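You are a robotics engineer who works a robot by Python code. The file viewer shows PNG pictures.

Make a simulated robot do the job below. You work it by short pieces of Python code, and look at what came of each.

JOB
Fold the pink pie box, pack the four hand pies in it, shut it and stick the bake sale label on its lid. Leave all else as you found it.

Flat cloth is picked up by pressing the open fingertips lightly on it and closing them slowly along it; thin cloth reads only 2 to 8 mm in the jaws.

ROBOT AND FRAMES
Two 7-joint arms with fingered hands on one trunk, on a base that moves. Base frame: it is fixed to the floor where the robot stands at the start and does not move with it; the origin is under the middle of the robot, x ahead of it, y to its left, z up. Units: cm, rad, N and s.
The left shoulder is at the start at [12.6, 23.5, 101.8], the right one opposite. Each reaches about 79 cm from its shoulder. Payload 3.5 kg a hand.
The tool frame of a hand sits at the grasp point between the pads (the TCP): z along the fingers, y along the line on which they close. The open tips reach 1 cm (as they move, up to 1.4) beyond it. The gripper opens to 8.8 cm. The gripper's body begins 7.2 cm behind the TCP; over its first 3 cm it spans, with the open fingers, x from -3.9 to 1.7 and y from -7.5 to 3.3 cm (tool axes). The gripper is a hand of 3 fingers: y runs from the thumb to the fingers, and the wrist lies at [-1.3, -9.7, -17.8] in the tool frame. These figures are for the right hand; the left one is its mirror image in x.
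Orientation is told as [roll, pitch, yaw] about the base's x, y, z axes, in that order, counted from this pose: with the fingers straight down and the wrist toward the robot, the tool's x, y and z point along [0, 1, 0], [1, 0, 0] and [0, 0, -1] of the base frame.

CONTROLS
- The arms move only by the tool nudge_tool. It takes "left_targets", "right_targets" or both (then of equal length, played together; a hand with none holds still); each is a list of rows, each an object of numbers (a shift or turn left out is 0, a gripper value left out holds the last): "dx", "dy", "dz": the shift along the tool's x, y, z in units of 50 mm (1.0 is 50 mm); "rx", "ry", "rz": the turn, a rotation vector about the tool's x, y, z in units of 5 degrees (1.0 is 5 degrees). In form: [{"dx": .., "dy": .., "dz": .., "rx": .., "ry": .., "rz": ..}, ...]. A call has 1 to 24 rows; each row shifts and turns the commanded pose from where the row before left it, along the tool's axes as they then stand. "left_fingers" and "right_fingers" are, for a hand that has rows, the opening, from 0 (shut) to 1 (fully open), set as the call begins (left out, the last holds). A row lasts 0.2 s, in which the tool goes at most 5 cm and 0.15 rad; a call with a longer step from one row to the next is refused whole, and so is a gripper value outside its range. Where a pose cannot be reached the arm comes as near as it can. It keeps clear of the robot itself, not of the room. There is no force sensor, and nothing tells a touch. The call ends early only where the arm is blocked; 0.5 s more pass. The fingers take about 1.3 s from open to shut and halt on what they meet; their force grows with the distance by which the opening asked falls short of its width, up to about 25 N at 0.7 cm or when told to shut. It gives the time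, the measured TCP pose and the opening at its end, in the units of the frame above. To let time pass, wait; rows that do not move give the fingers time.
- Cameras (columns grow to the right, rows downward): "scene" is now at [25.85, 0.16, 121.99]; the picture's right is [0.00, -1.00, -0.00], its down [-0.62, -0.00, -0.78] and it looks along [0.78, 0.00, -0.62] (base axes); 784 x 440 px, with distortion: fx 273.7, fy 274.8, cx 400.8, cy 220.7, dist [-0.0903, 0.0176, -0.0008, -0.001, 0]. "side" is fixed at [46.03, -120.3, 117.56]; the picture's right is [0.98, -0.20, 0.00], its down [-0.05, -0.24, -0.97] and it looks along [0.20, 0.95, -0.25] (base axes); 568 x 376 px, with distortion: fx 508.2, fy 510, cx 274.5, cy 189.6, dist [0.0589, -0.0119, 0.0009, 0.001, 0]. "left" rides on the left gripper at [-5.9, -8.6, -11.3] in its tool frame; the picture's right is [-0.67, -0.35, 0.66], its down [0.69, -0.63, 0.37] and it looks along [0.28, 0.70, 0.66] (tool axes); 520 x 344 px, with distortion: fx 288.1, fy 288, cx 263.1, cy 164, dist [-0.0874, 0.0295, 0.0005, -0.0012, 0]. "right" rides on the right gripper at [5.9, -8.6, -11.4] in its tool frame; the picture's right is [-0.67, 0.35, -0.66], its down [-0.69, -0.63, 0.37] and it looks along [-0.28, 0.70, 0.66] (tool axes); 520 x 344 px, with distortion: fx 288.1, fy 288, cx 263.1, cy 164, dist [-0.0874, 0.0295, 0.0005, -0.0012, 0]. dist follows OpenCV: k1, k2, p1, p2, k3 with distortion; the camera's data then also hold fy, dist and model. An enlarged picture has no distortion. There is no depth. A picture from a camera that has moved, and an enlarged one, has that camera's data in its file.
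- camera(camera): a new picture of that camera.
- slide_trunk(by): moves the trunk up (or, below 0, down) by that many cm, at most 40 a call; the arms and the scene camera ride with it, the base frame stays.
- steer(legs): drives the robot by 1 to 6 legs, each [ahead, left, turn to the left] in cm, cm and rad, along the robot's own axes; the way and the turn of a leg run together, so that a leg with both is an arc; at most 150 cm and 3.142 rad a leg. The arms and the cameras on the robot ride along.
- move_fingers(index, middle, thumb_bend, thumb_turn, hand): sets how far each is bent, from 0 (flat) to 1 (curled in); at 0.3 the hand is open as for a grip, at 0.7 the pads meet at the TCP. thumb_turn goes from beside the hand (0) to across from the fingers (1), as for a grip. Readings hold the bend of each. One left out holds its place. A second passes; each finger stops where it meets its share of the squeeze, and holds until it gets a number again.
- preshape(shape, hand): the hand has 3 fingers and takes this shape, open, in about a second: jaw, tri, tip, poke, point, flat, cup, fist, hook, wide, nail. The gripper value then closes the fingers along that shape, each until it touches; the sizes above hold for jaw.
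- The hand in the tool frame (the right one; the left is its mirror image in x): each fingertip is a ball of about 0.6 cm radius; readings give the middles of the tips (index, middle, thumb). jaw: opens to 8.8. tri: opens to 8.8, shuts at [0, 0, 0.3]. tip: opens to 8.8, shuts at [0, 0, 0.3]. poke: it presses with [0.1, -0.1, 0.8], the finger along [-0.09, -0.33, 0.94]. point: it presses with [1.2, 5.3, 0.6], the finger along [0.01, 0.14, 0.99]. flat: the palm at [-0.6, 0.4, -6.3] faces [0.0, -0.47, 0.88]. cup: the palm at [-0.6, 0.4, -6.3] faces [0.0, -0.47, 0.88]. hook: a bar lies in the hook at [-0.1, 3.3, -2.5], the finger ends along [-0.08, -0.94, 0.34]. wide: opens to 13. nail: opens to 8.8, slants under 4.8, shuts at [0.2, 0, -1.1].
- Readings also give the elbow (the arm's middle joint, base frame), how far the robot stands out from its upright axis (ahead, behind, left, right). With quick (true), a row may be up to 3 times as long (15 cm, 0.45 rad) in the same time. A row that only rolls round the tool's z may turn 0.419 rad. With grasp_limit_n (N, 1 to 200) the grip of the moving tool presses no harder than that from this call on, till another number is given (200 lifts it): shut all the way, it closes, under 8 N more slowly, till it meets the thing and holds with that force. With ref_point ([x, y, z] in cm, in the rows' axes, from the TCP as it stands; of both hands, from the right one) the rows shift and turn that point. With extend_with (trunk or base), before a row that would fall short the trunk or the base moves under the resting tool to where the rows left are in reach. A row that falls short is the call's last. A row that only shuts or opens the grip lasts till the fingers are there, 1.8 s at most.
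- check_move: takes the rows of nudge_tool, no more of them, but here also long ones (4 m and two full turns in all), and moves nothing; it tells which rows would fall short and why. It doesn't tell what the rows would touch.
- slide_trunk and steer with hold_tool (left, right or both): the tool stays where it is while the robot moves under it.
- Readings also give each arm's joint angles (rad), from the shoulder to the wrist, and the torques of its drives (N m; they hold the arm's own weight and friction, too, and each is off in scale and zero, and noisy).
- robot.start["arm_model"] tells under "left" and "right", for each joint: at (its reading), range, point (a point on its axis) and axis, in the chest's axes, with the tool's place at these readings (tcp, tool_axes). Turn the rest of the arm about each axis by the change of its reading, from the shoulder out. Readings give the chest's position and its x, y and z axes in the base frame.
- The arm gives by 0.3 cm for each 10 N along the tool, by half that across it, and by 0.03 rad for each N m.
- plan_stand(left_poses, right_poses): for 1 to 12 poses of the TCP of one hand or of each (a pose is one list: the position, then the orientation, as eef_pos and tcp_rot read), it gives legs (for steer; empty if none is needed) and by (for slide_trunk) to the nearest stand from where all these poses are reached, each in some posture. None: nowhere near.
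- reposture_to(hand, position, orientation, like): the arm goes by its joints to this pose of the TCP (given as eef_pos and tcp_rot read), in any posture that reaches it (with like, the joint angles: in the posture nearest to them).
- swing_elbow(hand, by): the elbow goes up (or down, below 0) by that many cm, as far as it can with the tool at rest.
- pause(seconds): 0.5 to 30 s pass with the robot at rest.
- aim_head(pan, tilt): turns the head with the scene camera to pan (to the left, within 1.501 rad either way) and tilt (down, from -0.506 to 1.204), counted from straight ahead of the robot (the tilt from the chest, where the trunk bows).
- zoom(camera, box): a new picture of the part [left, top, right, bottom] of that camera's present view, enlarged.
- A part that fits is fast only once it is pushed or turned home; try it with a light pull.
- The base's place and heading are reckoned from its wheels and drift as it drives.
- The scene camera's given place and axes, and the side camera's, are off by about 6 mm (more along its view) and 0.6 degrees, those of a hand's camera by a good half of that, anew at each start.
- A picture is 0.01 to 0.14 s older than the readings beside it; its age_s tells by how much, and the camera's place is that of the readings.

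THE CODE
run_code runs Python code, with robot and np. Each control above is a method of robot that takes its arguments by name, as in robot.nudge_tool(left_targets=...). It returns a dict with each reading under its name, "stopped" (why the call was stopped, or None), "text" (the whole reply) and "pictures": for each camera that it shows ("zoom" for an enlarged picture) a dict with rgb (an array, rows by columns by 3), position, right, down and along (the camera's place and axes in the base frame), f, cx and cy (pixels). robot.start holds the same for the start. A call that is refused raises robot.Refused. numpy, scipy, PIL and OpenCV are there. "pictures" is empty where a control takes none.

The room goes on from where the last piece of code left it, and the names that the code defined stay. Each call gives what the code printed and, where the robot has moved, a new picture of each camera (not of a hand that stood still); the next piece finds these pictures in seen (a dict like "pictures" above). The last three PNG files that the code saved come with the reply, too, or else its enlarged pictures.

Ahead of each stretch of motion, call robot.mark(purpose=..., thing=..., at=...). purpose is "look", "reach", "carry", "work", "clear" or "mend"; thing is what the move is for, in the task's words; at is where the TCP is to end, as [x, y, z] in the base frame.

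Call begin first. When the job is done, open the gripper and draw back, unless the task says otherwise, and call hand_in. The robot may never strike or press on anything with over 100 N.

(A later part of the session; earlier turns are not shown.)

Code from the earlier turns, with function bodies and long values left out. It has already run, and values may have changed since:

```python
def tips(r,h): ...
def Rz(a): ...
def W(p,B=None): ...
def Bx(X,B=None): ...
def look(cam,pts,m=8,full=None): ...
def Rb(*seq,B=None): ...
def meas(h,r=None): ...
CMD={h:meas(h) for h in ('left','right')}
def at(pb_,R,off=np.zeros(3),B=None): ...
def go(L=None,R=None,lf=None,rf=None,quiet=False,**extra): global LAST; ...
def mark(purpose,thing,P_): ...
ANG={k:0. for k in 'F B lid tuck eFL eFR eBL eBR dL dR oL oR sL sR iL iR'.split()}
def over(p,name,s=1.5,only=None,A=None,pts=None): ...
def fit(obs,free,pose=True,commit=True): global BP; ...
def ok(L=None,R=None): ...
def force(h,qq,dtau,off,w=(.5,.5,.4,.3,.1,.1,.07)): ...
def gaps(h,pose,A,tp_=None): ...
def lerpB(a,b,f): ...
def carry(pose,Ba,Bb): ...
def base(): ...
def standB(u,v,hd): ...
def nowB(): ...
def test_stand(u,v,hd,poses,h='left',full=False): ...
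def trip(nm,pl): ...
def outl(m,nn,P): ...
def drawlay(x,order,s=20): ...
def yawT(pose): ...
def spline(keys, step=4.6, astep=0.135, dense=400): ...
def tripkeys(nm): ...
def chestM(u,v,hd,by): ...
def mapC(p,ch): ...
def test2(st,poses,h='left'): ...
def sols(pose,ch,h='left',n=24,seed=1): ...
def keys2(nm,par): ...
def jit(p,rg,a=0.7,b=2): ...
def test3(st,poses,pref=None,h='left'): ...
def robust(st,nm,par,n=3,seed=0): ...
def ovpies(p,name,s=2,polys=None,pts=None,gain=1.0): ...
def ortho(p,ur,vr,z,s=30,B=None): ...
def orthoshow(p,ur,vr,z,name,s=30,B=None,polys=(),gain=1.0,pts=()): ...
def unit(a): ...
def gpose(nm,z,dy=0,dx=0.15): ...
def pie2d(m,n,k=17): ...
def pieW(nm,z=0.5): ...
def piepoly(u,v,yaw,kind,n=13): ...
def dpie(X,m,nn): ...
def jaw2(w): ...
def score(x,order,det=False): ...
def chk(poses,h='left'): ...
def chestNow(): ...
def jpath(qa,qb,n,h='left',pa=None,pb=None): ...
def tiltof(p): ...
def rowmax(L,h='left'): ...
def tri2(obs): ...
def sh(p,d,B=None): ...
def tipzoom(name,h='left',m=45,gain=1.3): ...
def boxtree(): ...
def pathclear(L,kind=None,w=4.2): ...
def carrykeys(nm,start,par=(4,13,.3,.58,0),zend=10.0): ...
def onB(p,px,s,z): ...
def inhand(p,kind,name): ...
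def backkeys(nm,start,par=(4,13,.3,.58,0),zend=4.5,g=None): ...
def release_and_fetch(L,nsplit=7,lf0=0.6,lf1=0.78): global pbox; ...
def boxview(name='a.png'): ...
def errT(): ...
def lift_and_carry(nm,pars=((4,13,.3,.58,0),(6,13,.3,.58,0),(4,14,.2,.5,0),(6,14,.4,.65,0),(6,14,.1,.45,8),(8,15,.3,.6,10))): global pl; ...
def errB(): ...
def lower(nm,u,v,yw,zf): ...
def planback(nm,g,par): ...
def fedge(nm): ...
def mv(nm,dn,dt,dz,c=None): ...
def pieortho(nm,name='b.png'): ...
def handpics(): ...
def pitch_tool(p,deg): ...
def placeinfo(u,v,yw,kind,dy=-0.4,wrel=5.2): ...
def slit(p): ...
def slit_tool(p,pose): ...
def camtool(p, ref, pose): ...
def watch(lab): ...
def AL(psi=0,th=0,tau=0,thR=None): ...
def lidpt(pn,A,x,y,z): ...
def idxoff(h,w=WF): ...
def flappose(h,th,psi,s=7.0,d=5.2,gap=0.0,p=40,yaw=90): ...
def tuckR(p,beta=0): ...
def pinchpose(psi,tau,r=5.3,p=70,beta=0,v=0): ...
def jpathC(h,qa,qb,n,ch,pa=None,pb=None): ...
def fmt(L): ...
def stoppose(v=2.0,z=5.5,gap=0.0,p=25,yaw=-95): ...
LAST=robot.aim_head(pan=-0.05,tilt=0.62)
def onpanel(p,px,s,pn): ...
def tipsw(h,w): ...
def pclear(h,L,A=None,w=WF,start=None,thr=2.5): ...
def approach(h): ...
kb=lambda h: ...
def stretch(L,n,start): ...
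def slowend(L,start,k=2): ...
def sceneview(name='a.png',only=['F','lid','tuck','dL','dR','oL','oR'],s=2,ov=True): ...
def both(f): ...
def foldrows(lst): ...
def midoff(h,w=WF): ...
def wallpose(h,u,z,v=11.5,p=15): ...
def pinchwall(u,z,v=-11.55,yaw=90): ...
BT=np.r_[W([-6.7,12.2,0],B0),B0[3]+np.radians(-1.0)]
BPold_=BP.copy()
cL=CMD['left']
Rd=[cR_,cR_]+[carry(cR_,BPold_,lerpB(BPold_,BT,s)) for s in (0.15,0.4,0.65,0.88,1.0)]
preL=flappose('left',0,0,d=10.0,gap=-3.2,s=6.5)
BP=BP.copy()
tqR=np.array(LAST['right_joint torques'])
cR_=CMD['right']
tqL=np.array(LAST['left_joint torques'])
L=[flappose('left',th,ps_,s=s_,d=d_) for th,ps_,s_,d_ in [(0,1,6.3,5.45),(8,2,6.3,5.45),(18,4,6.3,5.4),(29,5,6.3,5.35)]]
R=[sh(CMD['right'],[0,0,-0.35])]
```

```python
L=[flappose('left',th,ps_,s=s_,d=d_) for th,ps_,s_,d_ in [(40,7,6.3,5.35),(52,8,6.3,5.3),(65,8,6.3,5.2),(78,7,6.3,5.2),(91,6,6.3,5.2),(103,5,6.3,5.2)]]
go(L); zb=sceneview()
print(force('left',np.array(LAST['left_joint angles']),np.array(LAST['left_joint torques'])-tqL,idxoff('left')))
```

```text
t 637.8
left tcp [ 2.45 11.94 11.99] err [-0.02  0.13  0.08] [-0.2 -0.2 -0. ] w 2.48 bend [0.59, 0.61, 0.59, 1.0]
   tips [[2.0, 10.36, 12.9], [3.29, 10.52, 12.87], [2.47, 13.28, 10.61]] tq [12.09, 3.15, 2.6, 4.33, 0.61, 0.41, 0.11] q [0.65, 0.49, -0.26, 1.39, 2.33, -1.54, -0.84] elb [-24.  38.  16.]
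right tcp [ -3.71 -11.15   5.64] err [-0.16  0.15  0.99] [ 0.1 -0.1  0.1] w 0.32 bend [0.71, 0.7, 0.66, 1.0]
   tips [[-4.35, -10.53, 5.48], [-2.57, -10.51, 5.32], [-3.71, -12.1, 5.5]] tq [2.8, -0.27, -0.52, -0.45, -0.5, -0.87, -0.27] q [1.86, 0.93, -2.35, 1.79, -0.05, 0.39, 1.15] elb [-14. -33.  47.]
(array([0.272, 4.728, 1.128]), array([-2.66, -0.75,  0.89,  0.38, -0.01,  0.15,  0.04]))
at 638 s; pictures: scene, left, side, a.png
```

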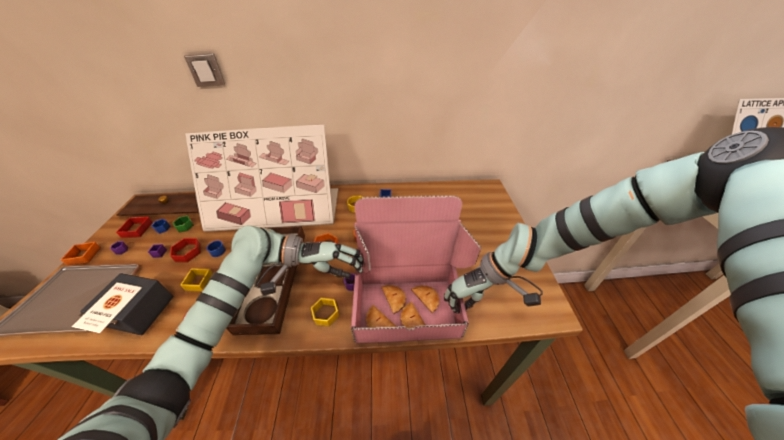

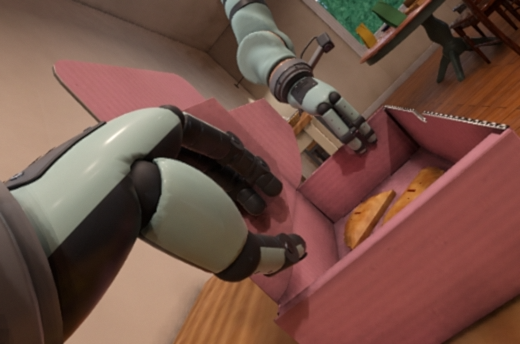

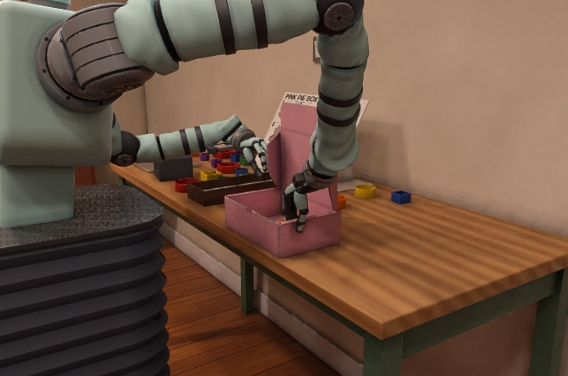

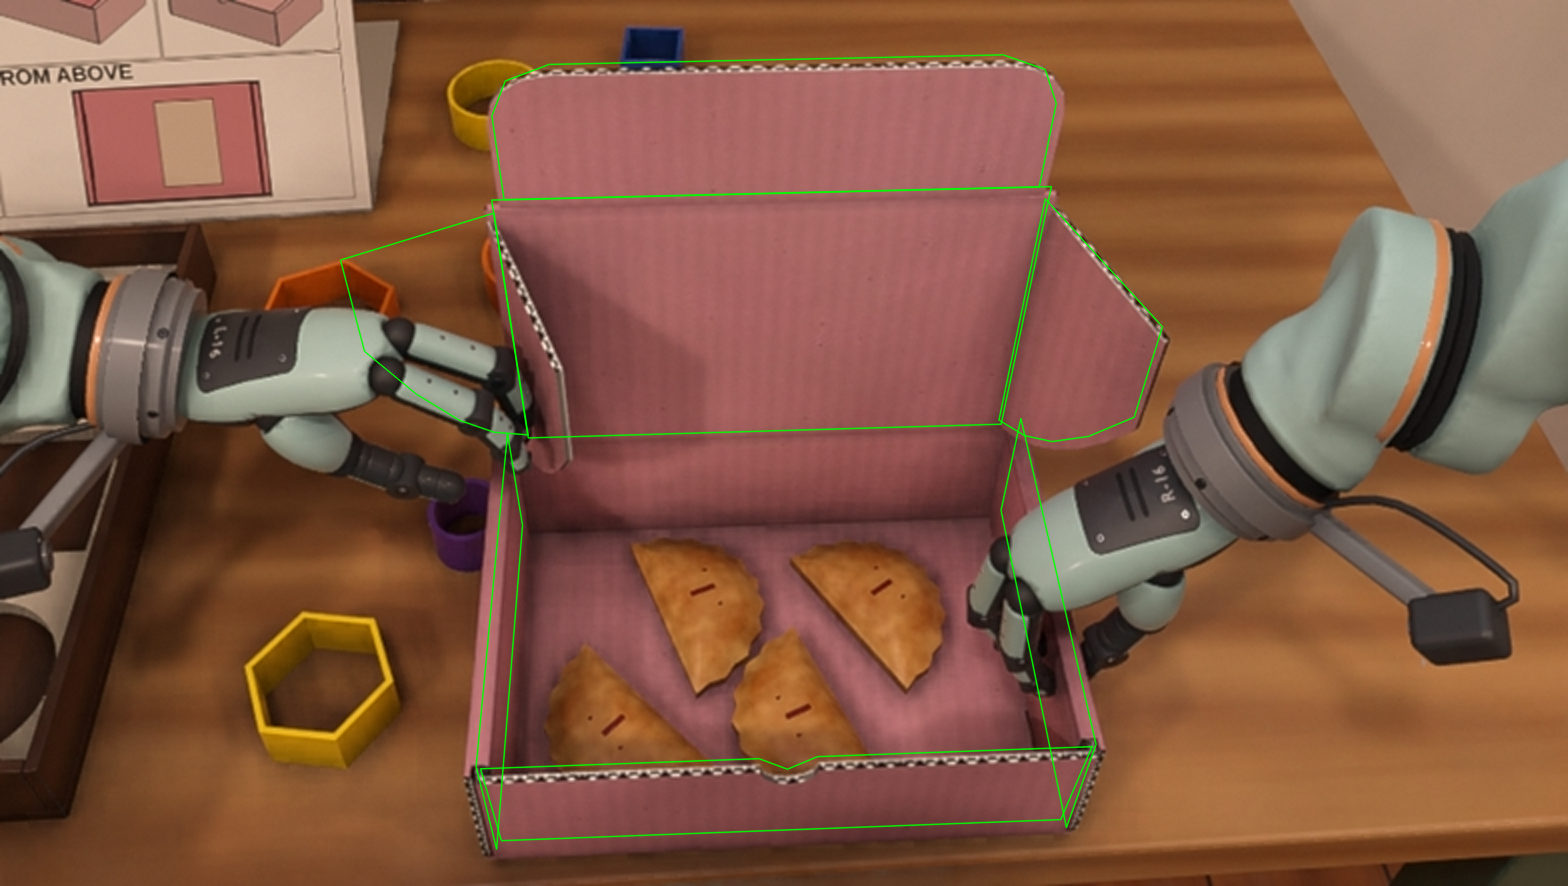

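```python
S2,D2=9.5,3.8
L=[flappose('left',th,ps_,s=s_,d=d_,gap=g_) for th,ps_,s_,d_,g_ in [(85,4,6.6,5.1,0),(66,3,7.2,4.9,0),(54,2.5,8.4,4.4,0.25),(54,2.5,S2,D2,0.3)]]
cR_=CMD['right']; R=[cR_,cR_,cR_,sh(cR_,[0,0,1.1])]
print(ok(L,R))
mark('reach','pie box dust flaps',L[-1][0]); go(L,R,quiet=True)
cR_=CMD['right']
R=[cR_,cR_]+spline([cR_,pinchwall(-3.7,8.9,-11.5),at([-1.8,-15.5,12.5],Rb('y',-22,'z',90),idxoff('right')),at([2.2,-17.3,15.8],Rb('y',-38,'z',90),idxoff('right')),flappose('right',52,2.5,s=S2,d=D2+0.9,gap=1.6),flappose('right',52,2.5,s=S2,d=D2,gap=0.4)],step=2.6)
print(len(R),chk(R,'right'),pclear('right',R,AL(2.5,54,thR=52)))
```

```text
check n=4: every row is in reach
True
11 ok [(0, 0.8, 'thumb/oR'), (1, 0.8, 'thumb/oR'), (2, 0.7, 'thumb/sR'), (3, 1.4, 'middle/sR'), (4, 2.4, 'middle/iR'), (5, 2.4, 'palm/dR'), (6, 1.3, 'middle/dR'), (7, 1.0, 'middle/dR'), (8, 1.7, 'middle/dR'), (9, 2.0, 'index/dR'), (10, 0.7, 'index/dR')]
at 640 s; pictures: scene, left, side
```

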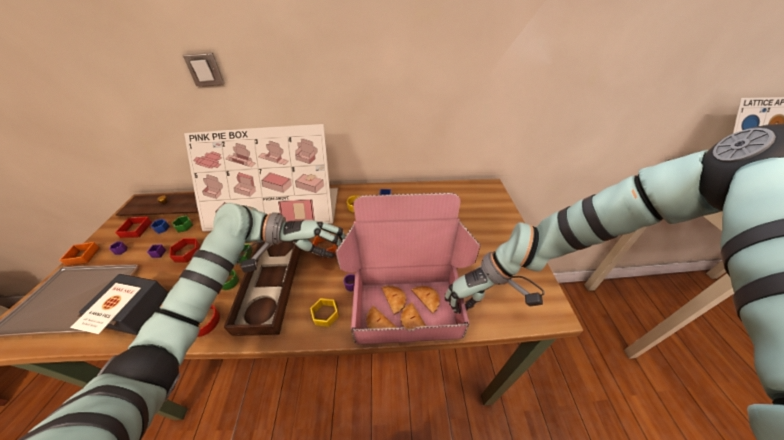

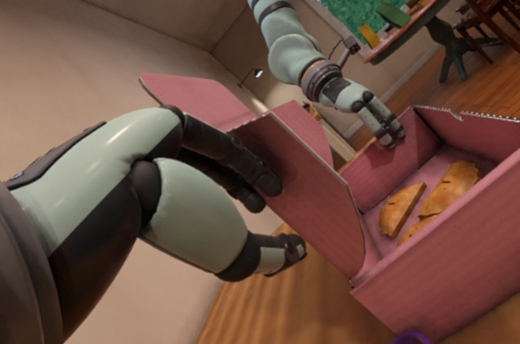

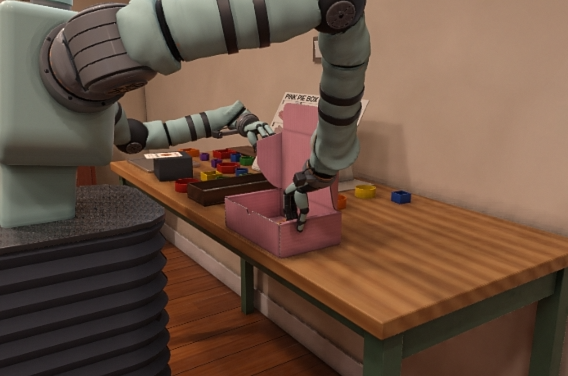

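```python
mark('clear','pie box',pinchwall(-3.7,8.9,-11.5)[0]); go(None,[cR_]*2,rf=0.28,quiet=True); print(LAST['right_width'],LAST['right_fingertips'])
if LAST['right_width']>2.1:
    R=spline([cR_,pinchwall(-3.7,8.9,-11.5),at([-2.4,-16.0,12.3],Rb('y',-22,'z',90),idxoff('right')),at([1.8,-18.2,15.6],Rb('y',-38,'z',90),idxoff('right')),flappose('right',52,2.5,s=S2,d=D2+0.9,gap=1.8),flappose('right',52,2.5,s=S2,d=D2,gap=0.4)],step=2.7)
    print(chk(R,'right'),pclear('right',R,AL(2.5,54,thR=52)))
    mark('reach','pie box dust flaps',R[-1][0]); go(None,R); ANG.update(lid=1.5,dL=54,dR=52); zb=sceneview()
```

```text
2.49 [[0.51, 1.74, 0.31], [-1.05, 1.8, 0.28], [0.02, -1.96, 0.18]]
ok [(0, 0.7, 'thumb/sR'), (1, 1.5, 'middle/sR'), (4, 2.0, 'middle/dR'), (5, 1.9, 'middle/dR'), (7, 2.4, 'index/dR'), (8, 0.7, 'index/dR')]
t 643.5
left tcp [ 5.42 15.26 15.39] err [ 0.04 -0.09 -0.05] [-0.1 -0.3 -0. ] w 2.54 bend [0.59, 0.59, 0.58, 1.0]
   tips [[4.97, 13.67, 16.3], [6.28, 13.65, 16.36], [5.44, 16.6, 14.02]] tq [12.59, 5.66, 3.73, 3.43, 0.55, 0.22, 0.08] q [0.75, 0.56, -0.24, 1.29, 2.44, -1.64, -0.81] elb [-21.  40.  19.]
right tcp [  5.41 -15.47  15.77] err [-0.14  0.03  0.32] [-0.2 -0.   0.3] w 2.53 bend [0.6, 0.59, 0.59, 1.0]
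   tips [[4.89, -13.94, 16.64], [6.33, -13.93, 16.69], [5.4, -16.86, 14.38]] tq [9.52, 5.29, 4.05, -1.73, 0.43, 0.42, 0.0] q [1.5, 1.08, -1.94, 1.22, -0.04, 1.4, 0.58] elb [-17. -39.  40.]
at 643 s; pictures: scene, right, side, a.png
```

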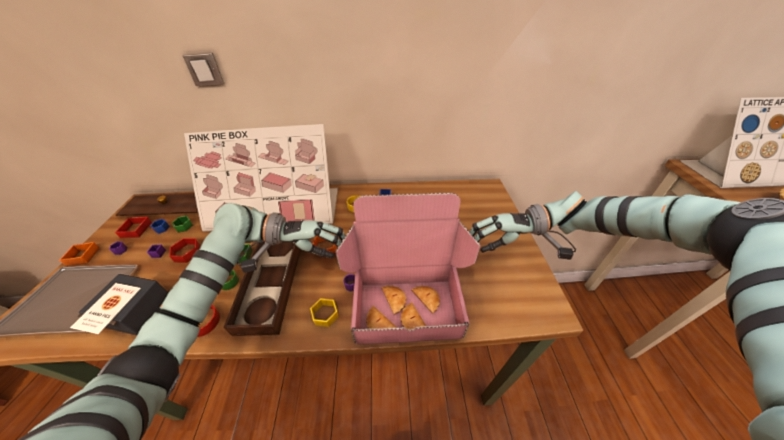

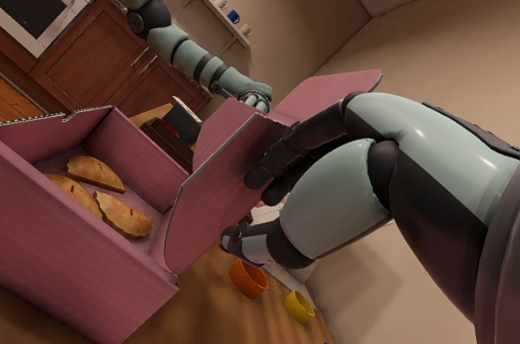

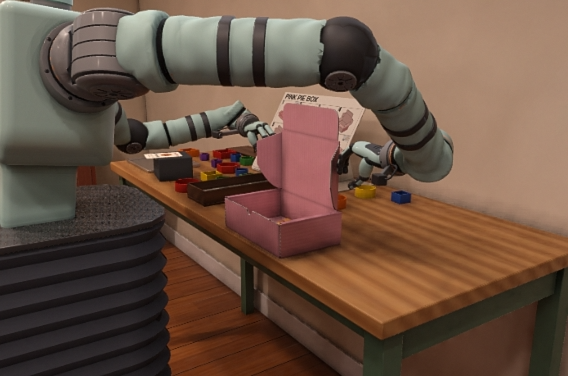

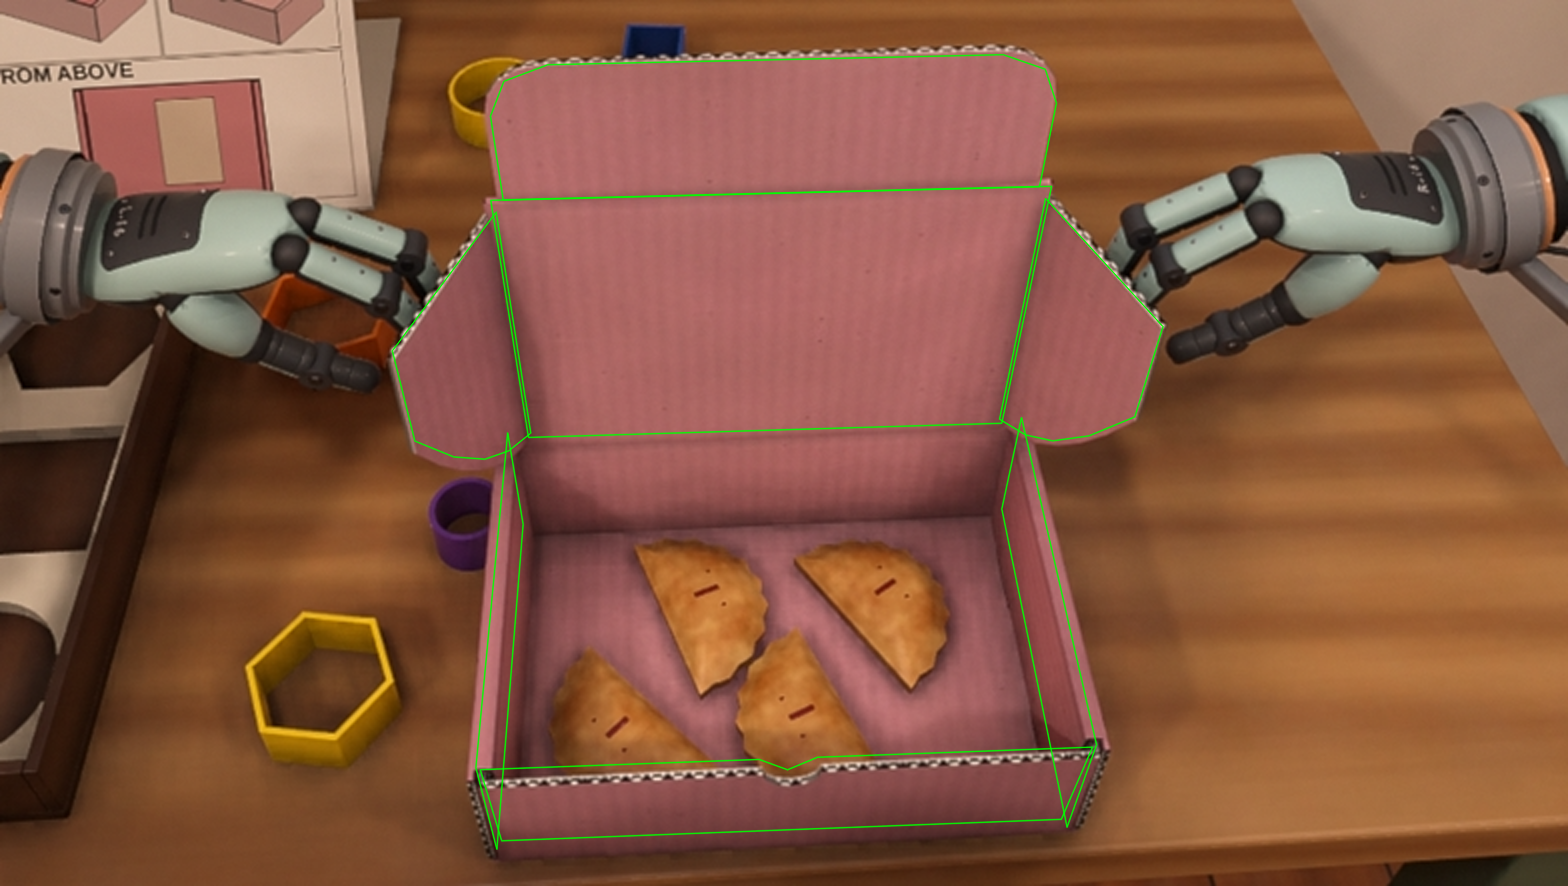

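```python
obs=[(zb,2,[('dL',(26.8,16.9,0),(393,352)),('dL',(21.3,16.9,0),(416,452)),('dR',(26.8,-16.9,0),(1162,325)),('dR',(21.3,-16.9,0),(1135,420)),('oR',(-7.8,-18.95,-0.15),(1106,743)),('oL',(-7.8,18.95,-0.15),(471,775)),('lid',(29.6,10.8,0),(487,201)),('lid',(29.6,-10.75,0),(1050,182)),('lid',(14.72,-10.72,0),(1001,423)),('lid',(14.72,10.72,0),(528,440)),('oR',(-7.8,-11.9,-0.15),(1077,827)),('oL',(-7.8,11.9,-0.15),(491,857))])]
fit(obs,['lid','dL','dR'])
def errh(h): return meas(h)[0]-CMD[h][0]
EC={h:errh(h)*0.7 for h in CMD}
def fp2(h,th,psi,s=S2,d=D2,dz=0,dv=0):
    p=flappose(h,th,psi,s=s,d=d); return sh((p[0]-EC[h],p[1]),[0,dv*(1 if h=='left' else -1),dz],BP)
ps0=ANG['lid']
L,R=[[fp2(h,th,ps0+1) for th in (56,68,80,91,101)] for h in ('left','right')]
print(ok(L,R))
mark('work','pie box dust flaps',R[-1][0]); go(L,R); ANG.update(dL=97,dR=97); zb=sceneview()
```

```text
pose in T [-7.03 12.16  0.  ] rot -0.4 {'lid': 0.9, 'dL': 55.2, 'dR': 53.0} res [0.12 0.21 0.04 0.15 0.13 0.11 0.05 0.1  0.05 0.1  0.13 0.17]
check n=5: every row is in reach
True
t 645.0
left tcp [ 4.15 12.54 15.68] err [0.1  0.21 0.21] [-0.1 -0.2 -0. ] w 2.51 bend [0.59, 0.62, 0.59, 1.0]
   tips [[3.67, 10.83, 16.64], [5.06, 11.09, 16.52], [4.16, 13.88, 14.3]] tq [12.9, 2.85, 2.35, 4.43, 0.75, 0.54, 0.08] q [0.7, 0.53, -0.26, 1.41, 2.35, -1.54, -0.77] elb [-22.  39.  18.]
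right tcp [  4.11 -12.51  15.28] err [-0.06 -0.22  0.07] [ 0.3  0.2 -0.1] w 2.31 bend [0.59, 0.62, 0.59, 1.0]
   tips [[3.66, -10.87, 16.17], [4.98, -11.18, 16.05], [4.09, -13.89, 13.88]] tq [10.02, 1.99, 4.71, -0.03, 0.43, 0.45, 0.03] q [1.52, 1.07, -1.95, 1.34, 0.05, 1.27, 0.58] elb [-17. -39.  40.]
at 645 s; pictures: scene, right, left, side, a.png
```

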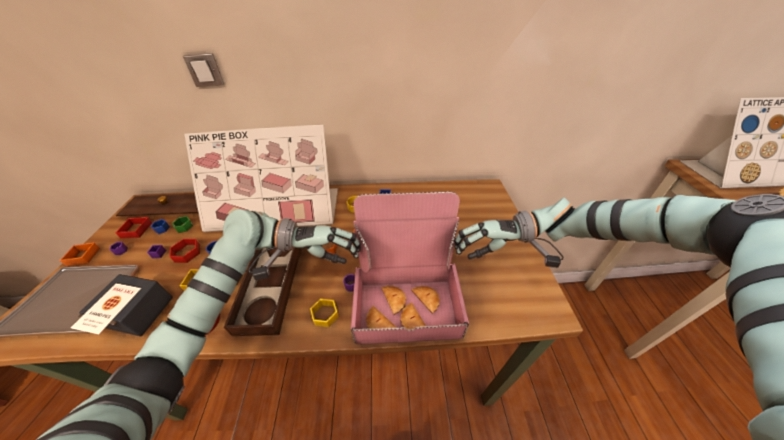

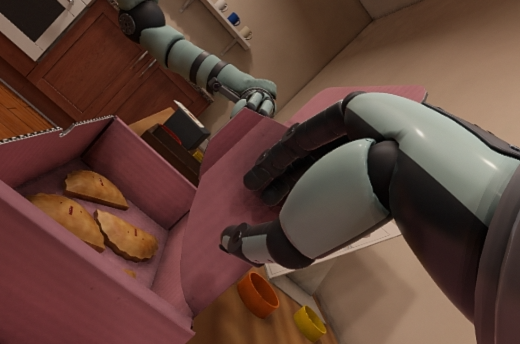

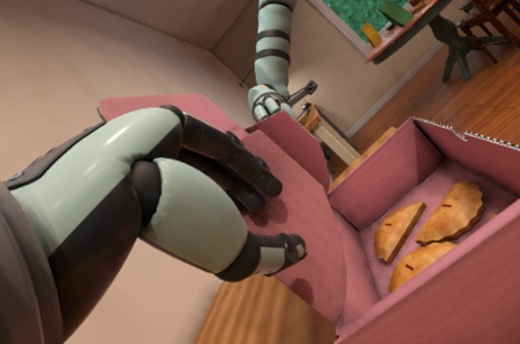

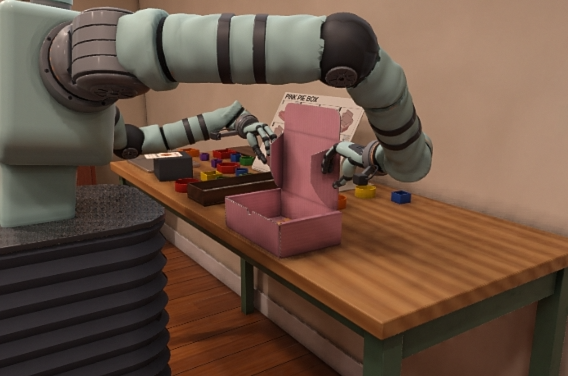

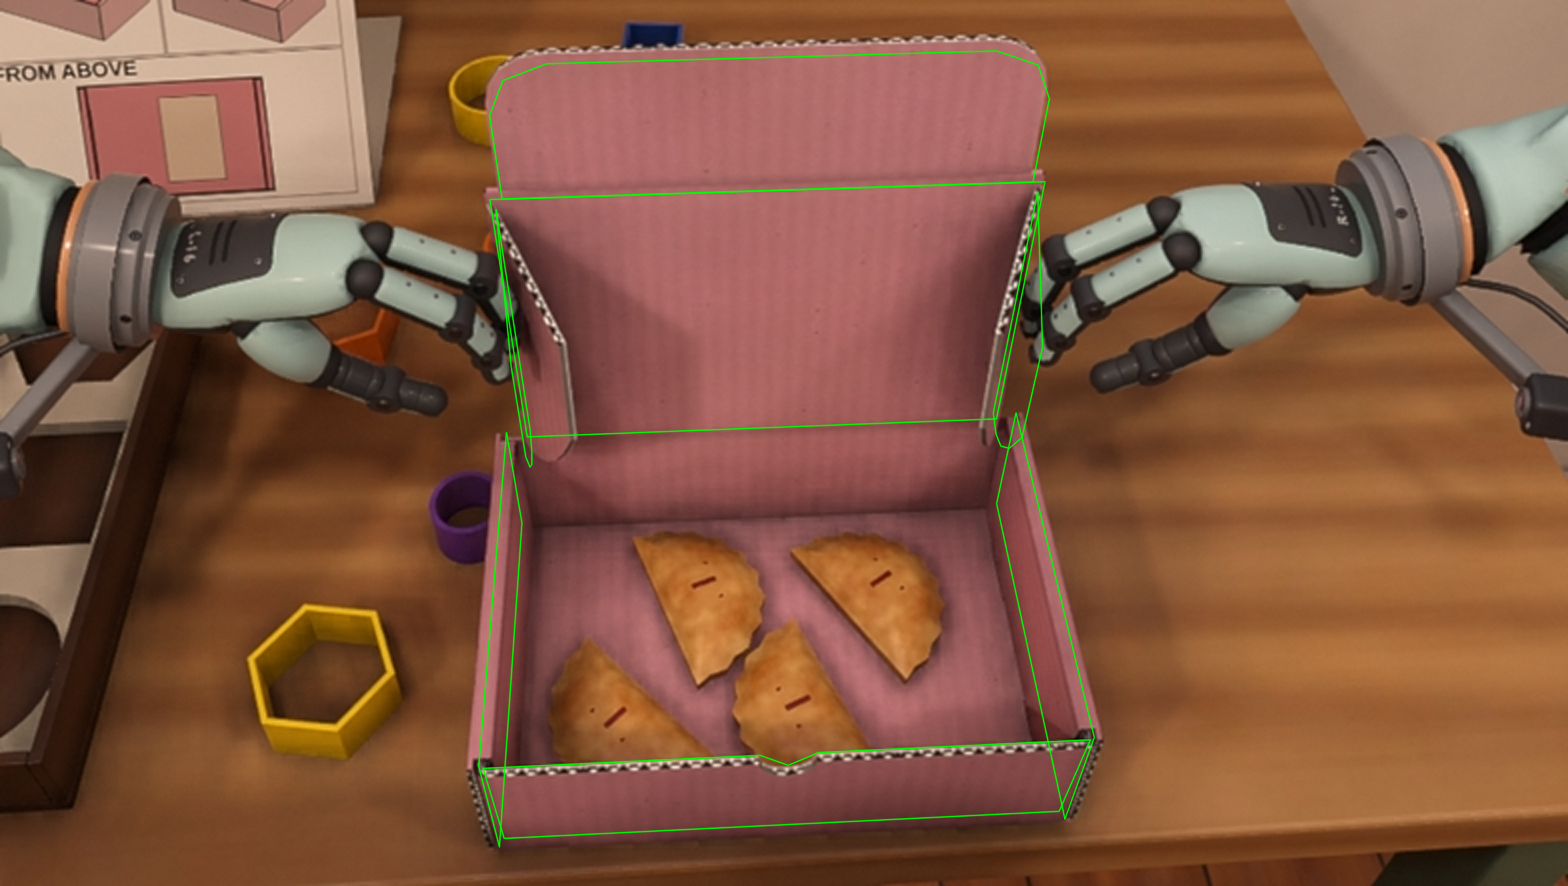

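```python
HG=np.array([7.62+0.1,0,7.1])
C0={h:CMD[h] for h in CMD}; M0={h:Bx(tips(LAST,h)[1]) for h in CMD}; print(M0)
def dragpose(h,dpsi,pre=0.2,out=0.0):
    r=M0[h]-HG; a=np.radians(dpsi); rn=np.array([r[0]*np.cos(a)-r[2]*np.sin(a),r[1],r[0]*np.sin(a)+r[2]*np.cos(a)])
    return sh(C0[h],rn-r+[0,out*(1 if h=='left' else -1),-pre],BP)
print([(Bx(dragpose('left',a)[0])-Bx(C0['left'][0])+M0['left']).round(1).tolist() for a in (10,30,45,55,62)])
L,R=[[dragpose(h,a,pre=min(0.25,a*0.05)) for a in (4,10,17,24)] for h in ('left','right')]
mark('work','pie box lid',dragpose('right',55)[0]); go(L,R); ANG.update(lid=22,dL=104,dR=104); zb=sceneview()
```

```text
{'left': array([ 5.064, 11.092, 16.525]), 'right': array([  4.978, -11.182,  16.054])}
[[3.5, 11.1, 15.7], [0.7, 11.1, 13.7], [-0.8, 11.1, 11.7], [-1.5, 11.1, 10.1], [-1.8, 11.1, 9.0]]
t 647.3
left tcp [ 0.45 12.24 13.47] err [ 0.   -0.09  0.14] [-0.1 -0.1 -0.2] w 2.51 bend [0.59, 0.59, 0.58, 1.0]
   tips [[-0.14, 10.66, 14.36], [1.27, 10.58, 14.31], [0.46, 13.58, 12.1]] tq [10.81, 4.81, 3.28, 3.65, 0.47, 0.28, 0.12] q [0.58, 0.54, -0.26, 1.56, 2.31, -1.49, -0.77] elb [-25.  41.  16.]
right tcp [  0.61 -12.25  13.14] err [-0.16  0.05  0.07] [-0.   0.2  0.1] w 2.37 bend [0.59, 0.6, 0.59, 1.0]
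   tips [[0.15, -10.59, 14.02], [1.61, -10.74, 14.04], [0.59, -13.63, 11.74]] tq [8.83, 4.63, 4.77, -0.52, 0.41, 0.49, 0.04] q [1.48, 1.13, -1.95, 1.48, 0.07, 1.18, 0.53] elb [-18. -40.  39.]
at 647 s; pictures: scene, right, left, side, a.png
```

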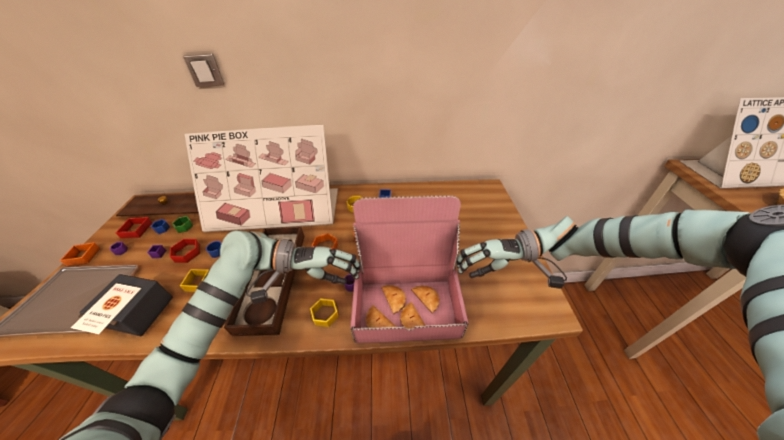

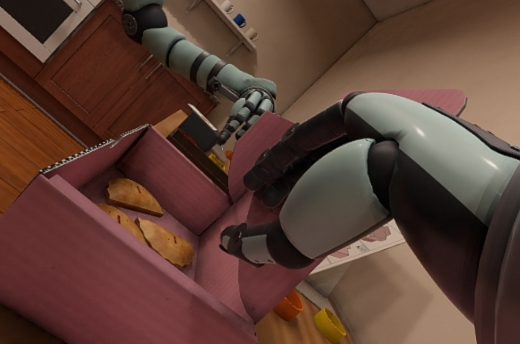

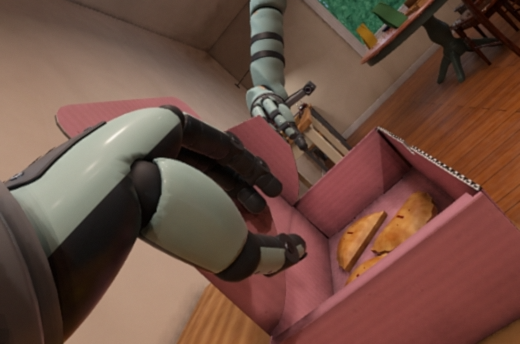

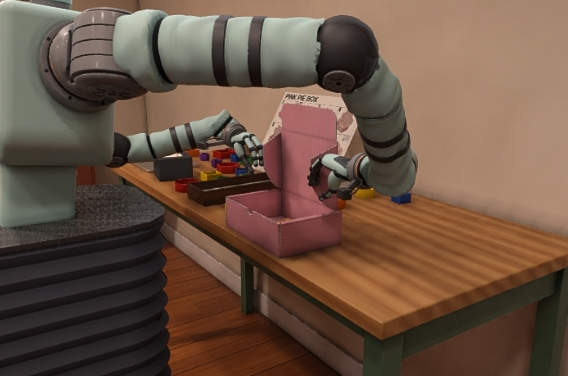

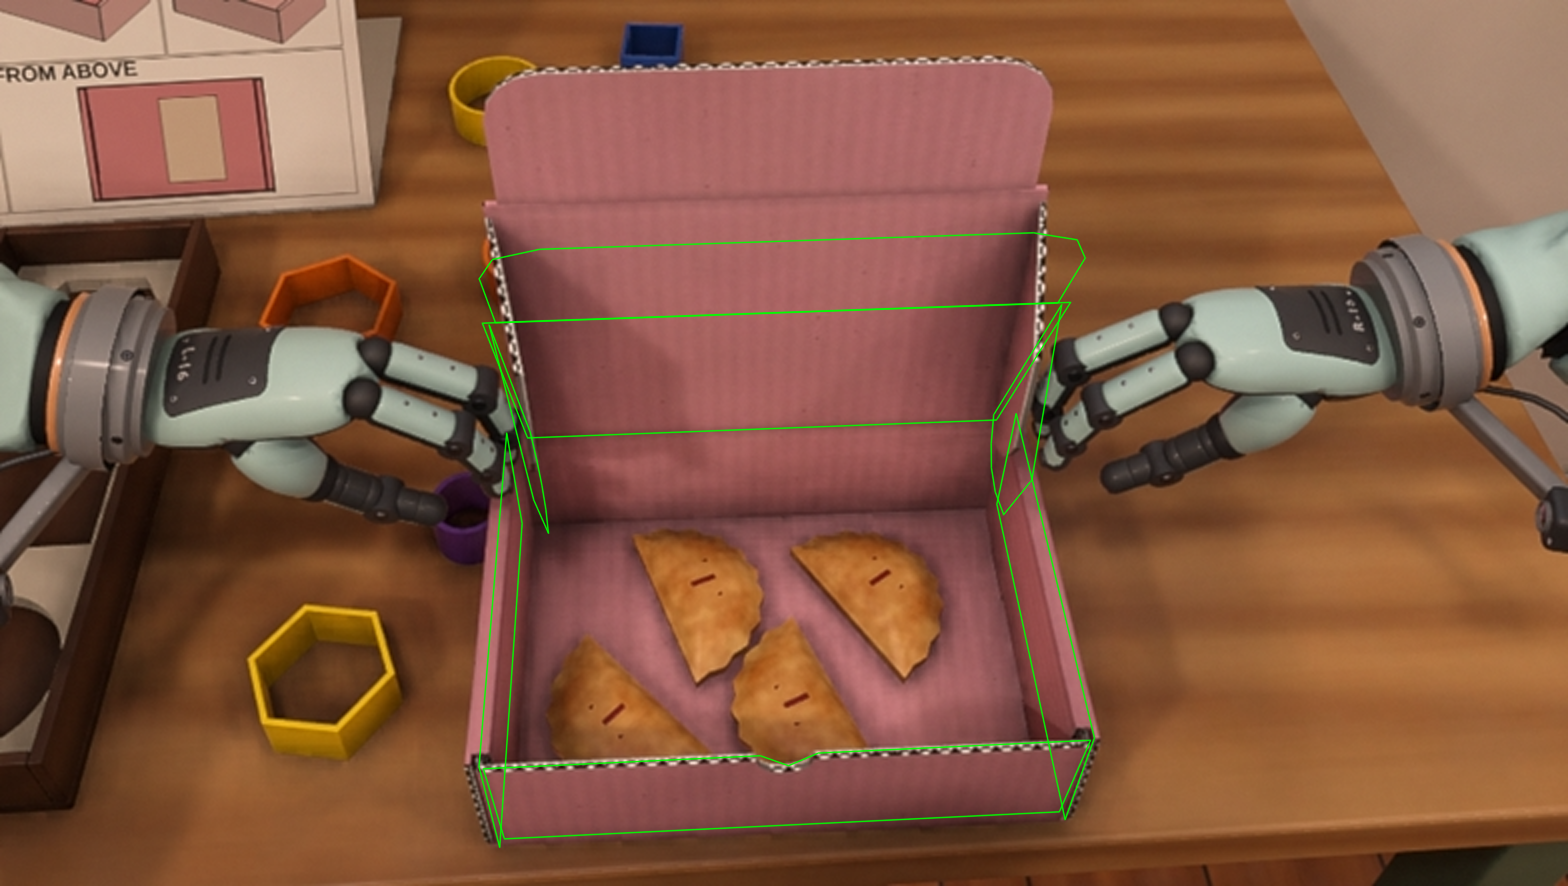

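```python
BP=BP.copy(); BP[:3]=W([0.1,0.05,0])
PP_=20
def fpin(h,psi,v,s=10.7,d=4.2,roll=None,p=PP_,ds=0):
    g=1 if h=='left' else -1; a=np.radians(psi+89.5-90); s=s+ds
    c=[7.72-s*np.sin(a)-d*np.cos(a),g*v,7.05+s*np.cos(a)-d*np.sin(a)]
    return at(c,Rb('y',-p,'z',-g*90,'y',-(psi if roll is None else roll)),[0,0,0.3])
print(Rz(-BP[3])@fpin('left',50,10.3)[1][:,2])
A57=AL(1,57,thR=57)
def regrip(h):
    g=1 if h=='left' else -1; io=idxoff(h)
    return spline([CMD[h],at([1.6,g*12.6,15.2],Rb('y',-40,'z',-g*90),io),at([3.0,g*15.2,17.6],Rb('y',-36,'z',-g*90),io),at([3.2,g*15.4,21.0],Rb('y',-28,'z',-g*90),io),fpin(h,1,14.0,ds=4.0),fpin(h,1,13.35,ds=2.8)],step=2.0)
L,R=regrip('left'),regrip('right'); print(len(L),len(R),pclear('left',L,A57,3.3),pclear('right',R,A57,3.3))
for h in ('left','right'):
    seq=[fpin(h,1,13.35),fpin(h,1,10.3)]+[fpin(h,a,10.3) for a in (20,40,55)]+[fpin(h,55,10.8,ds=4),fpin(h,55,16,ds=4)]
    print(h,chk((L if h=='left' else R)+seq,h))
    print('  ',gaps(h,seq[0],A57,tipsw(h,3.3))); print('  ',gaps(h,seq[1],AL(1,95),tipsw(h,0.2))); print('  ',gaps(h,seq[4],AL(55,95),tipsw(h,0.2)))
```

```text
[ 0.72  -0.342 -0.604]
8 8 [(0, -0.3, 'middle/dL'), (1, -0.6, 'middle/dL'), (2, -0.5, 'index/dL'), (3, 0.2, 'index/dL'), (4, 0.7, 'index/dL'), (5, 1.5, 'index/dL'), (6, 1.8, 'middle/dL'), (7, 1.1, 'middle/dL')] [(0, -0.4, 'middle/dR'), (1, -0.5, 'middle/dR'), (2, -0.5, 'index/dR'), (3, 0.3, 'index/dR'), (4, 0.7, 'index/dR'), (5, 1.5, 'index/dR'), (6, 1.8, 'middle/dR'), (7, 1.1, 'middle/dR')]
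left ok
   {'middle/dL': 0.63, 'thumb/dL': 1.19, 'index/dL': 1.38}
   {'index/dL': -0.06, 'middle/dL': 0.06, 'thumb/dL': 0.1}
   {'index/dL': -0.04, 'middle/dL': 0.06, 'thumb/dL': 0.08}
right ok
   {'middle/dR': 0.63, 'thumb/dR': 1.19, 'index/dR': 1.38}
   {'index/dR': -0.06, 'middle/dR': 0.06, 'thumb/dR': 0.1}
   {'index/dR': -0.04, 'middle/dR': 0.06, 'thumb/dR': 0.08}
at 647 s; pictures: scene, side
```

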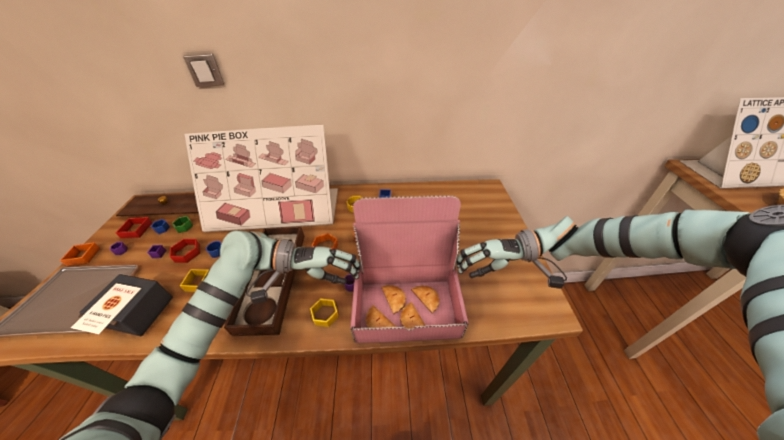

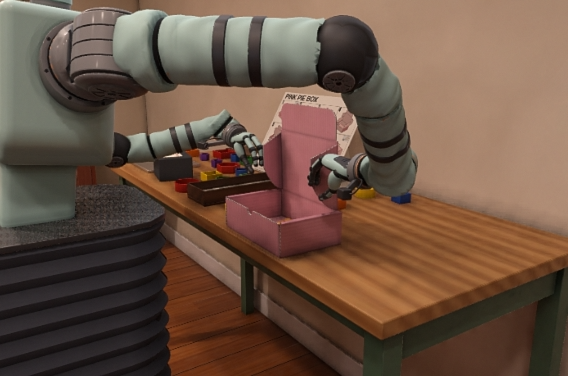

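```python
import inspect
ANG.update(lid=3,dL=97,dR=97)
z=sceneview('a.png')
zs=look('side',W(np.array([[u,v,z] for u in(-9,9) for v in(-19,19) for z in (0,30)])),4); over(zs,'b.png',1,only=[])
L,R=regrip('left'),regrip('right')
print(len(L),len(R)); ok(L,R)
print(PP_)
for p in L: print(Bx(p[0]).round(2))
```

```text
8 8
check n=8: every row is in reach
20
[ 1.65 13.55 13.92]
[ 2.57 14.99 14.81]
[ 3.27 16.37 15.95]
[ 3.58 16.94 17.71]
[ 3.66 17.1  19.63]
[ 3.63 16.37 21.21]
[ 3.42 14.6  21.92]
[ 3.4  13.45 20.79]
at 647 s; pictures: scene, side, a.png, b.png
```

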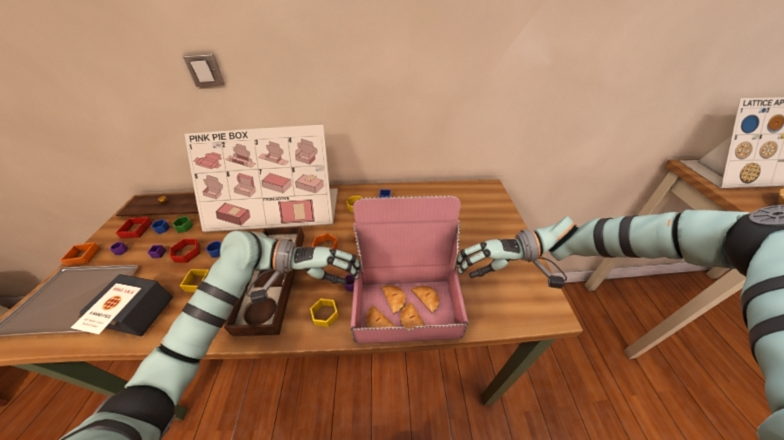

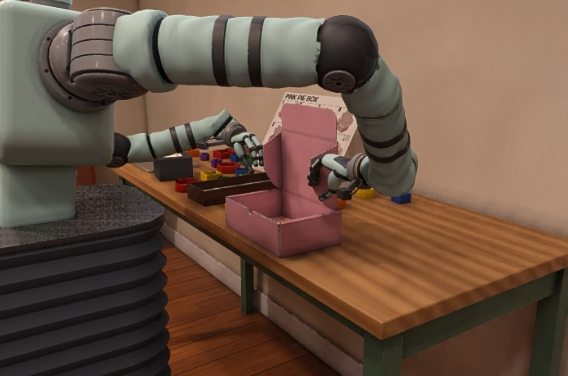

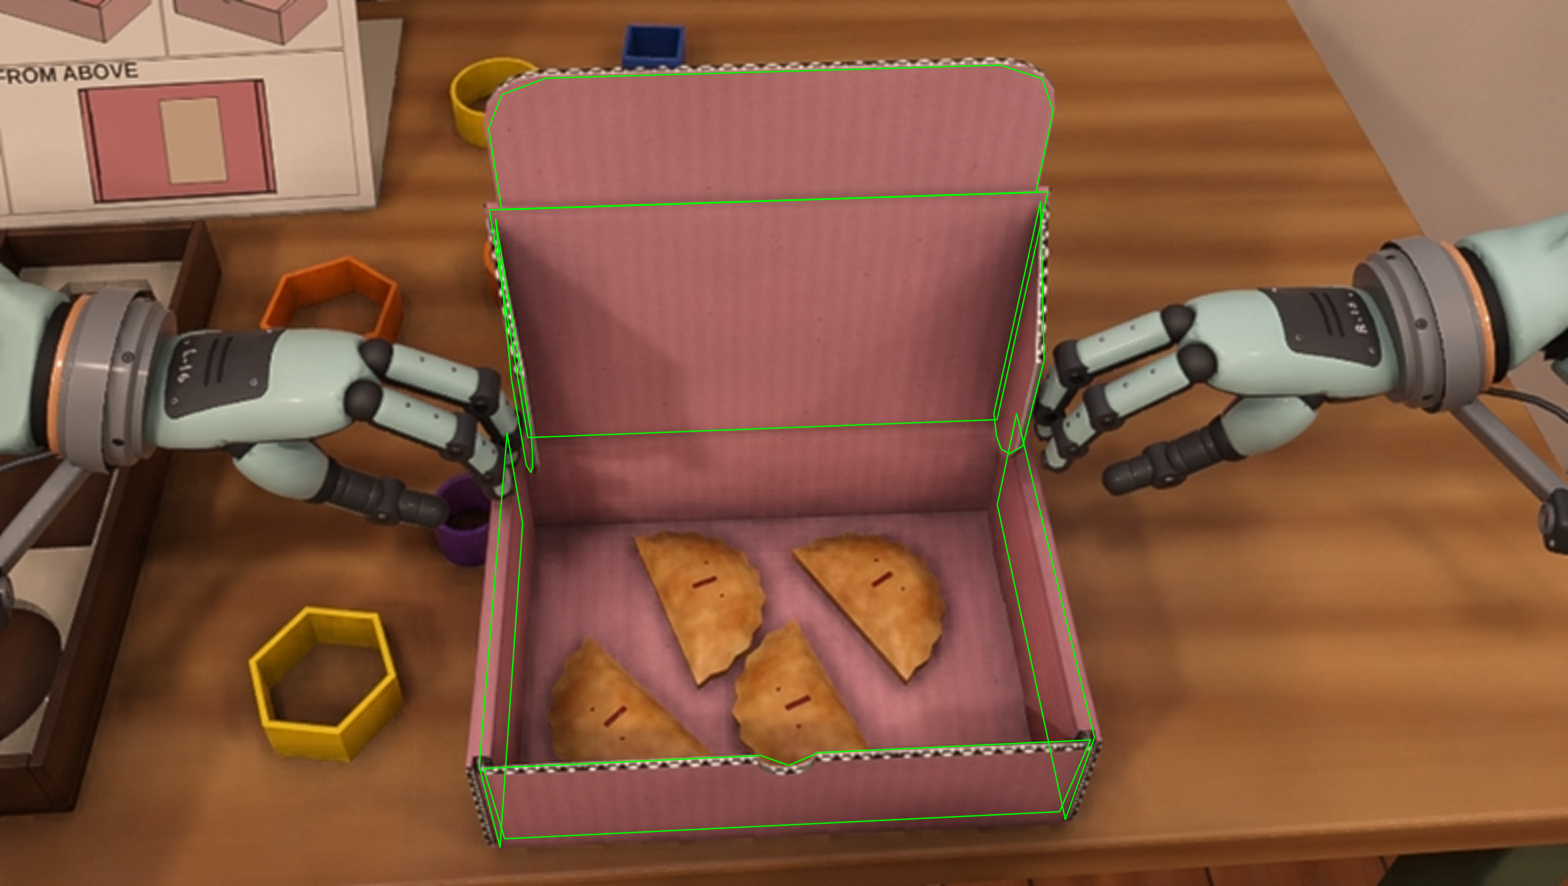

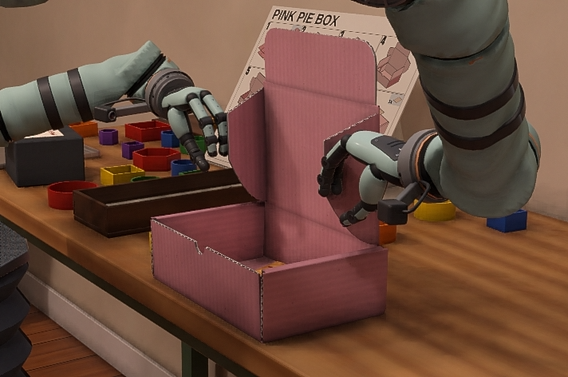

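```python
mark('mend','dust flaps of the pie box',L[-1][0])
go(L,R,lf=0.38,rf=0.38)
ANG.update(lid=3,dL=57,dR=57)
z=sceneview('a.png')
zs=look('side',W(np.array([[u,v,z] for u in(-9,9) for v in(-19,19) for z in (0,30)])),4); over(zs,'b.png',2,only=['lid','dL','dR'])
```

```text
t 650.1
left tcp [ 3.27 13.43 20.64] err [-0.12 -0.03 -0.15] [-0.1 -0.2 -0. ] w 3.36 bend [0.55, 0.55, 0.55, 1.0]
   tips [[2.75, 11.13, 21.1], [4.14, 11.09, 21.09], [3.32, 15.48, 19.69]] tq [13.04, 5.46, 4.98, 2.13, 0.41, 0.28, 0.07] q [0.9, 0.73, -0.41, 1.61, 2.22, -1.56, -0.4] elb [-19.  43.  24.]
right tcp [  3.26 -13.41  20.76] err [-0.14  0.05 -0.03] [ 0.4  0.2 -0.1] w 3.31 bend [0.54, 0.54, 0.55, 1.0]
   tips [[2.76, -11.08, 21.23], [4.17, -11.12, 21.31], [3.18, -15.49, 19.74]] tq [9.27, 2.39, 4.27, -1.91, 0.34, 0.28, -0.03] q [1.91, 1.18, -2.14, 1.57, -0.14, 1.01, 0.98] elb [-19. -39.  49.]
at 650 s; pictures: scene, right, left, side, a.png, b.png
```

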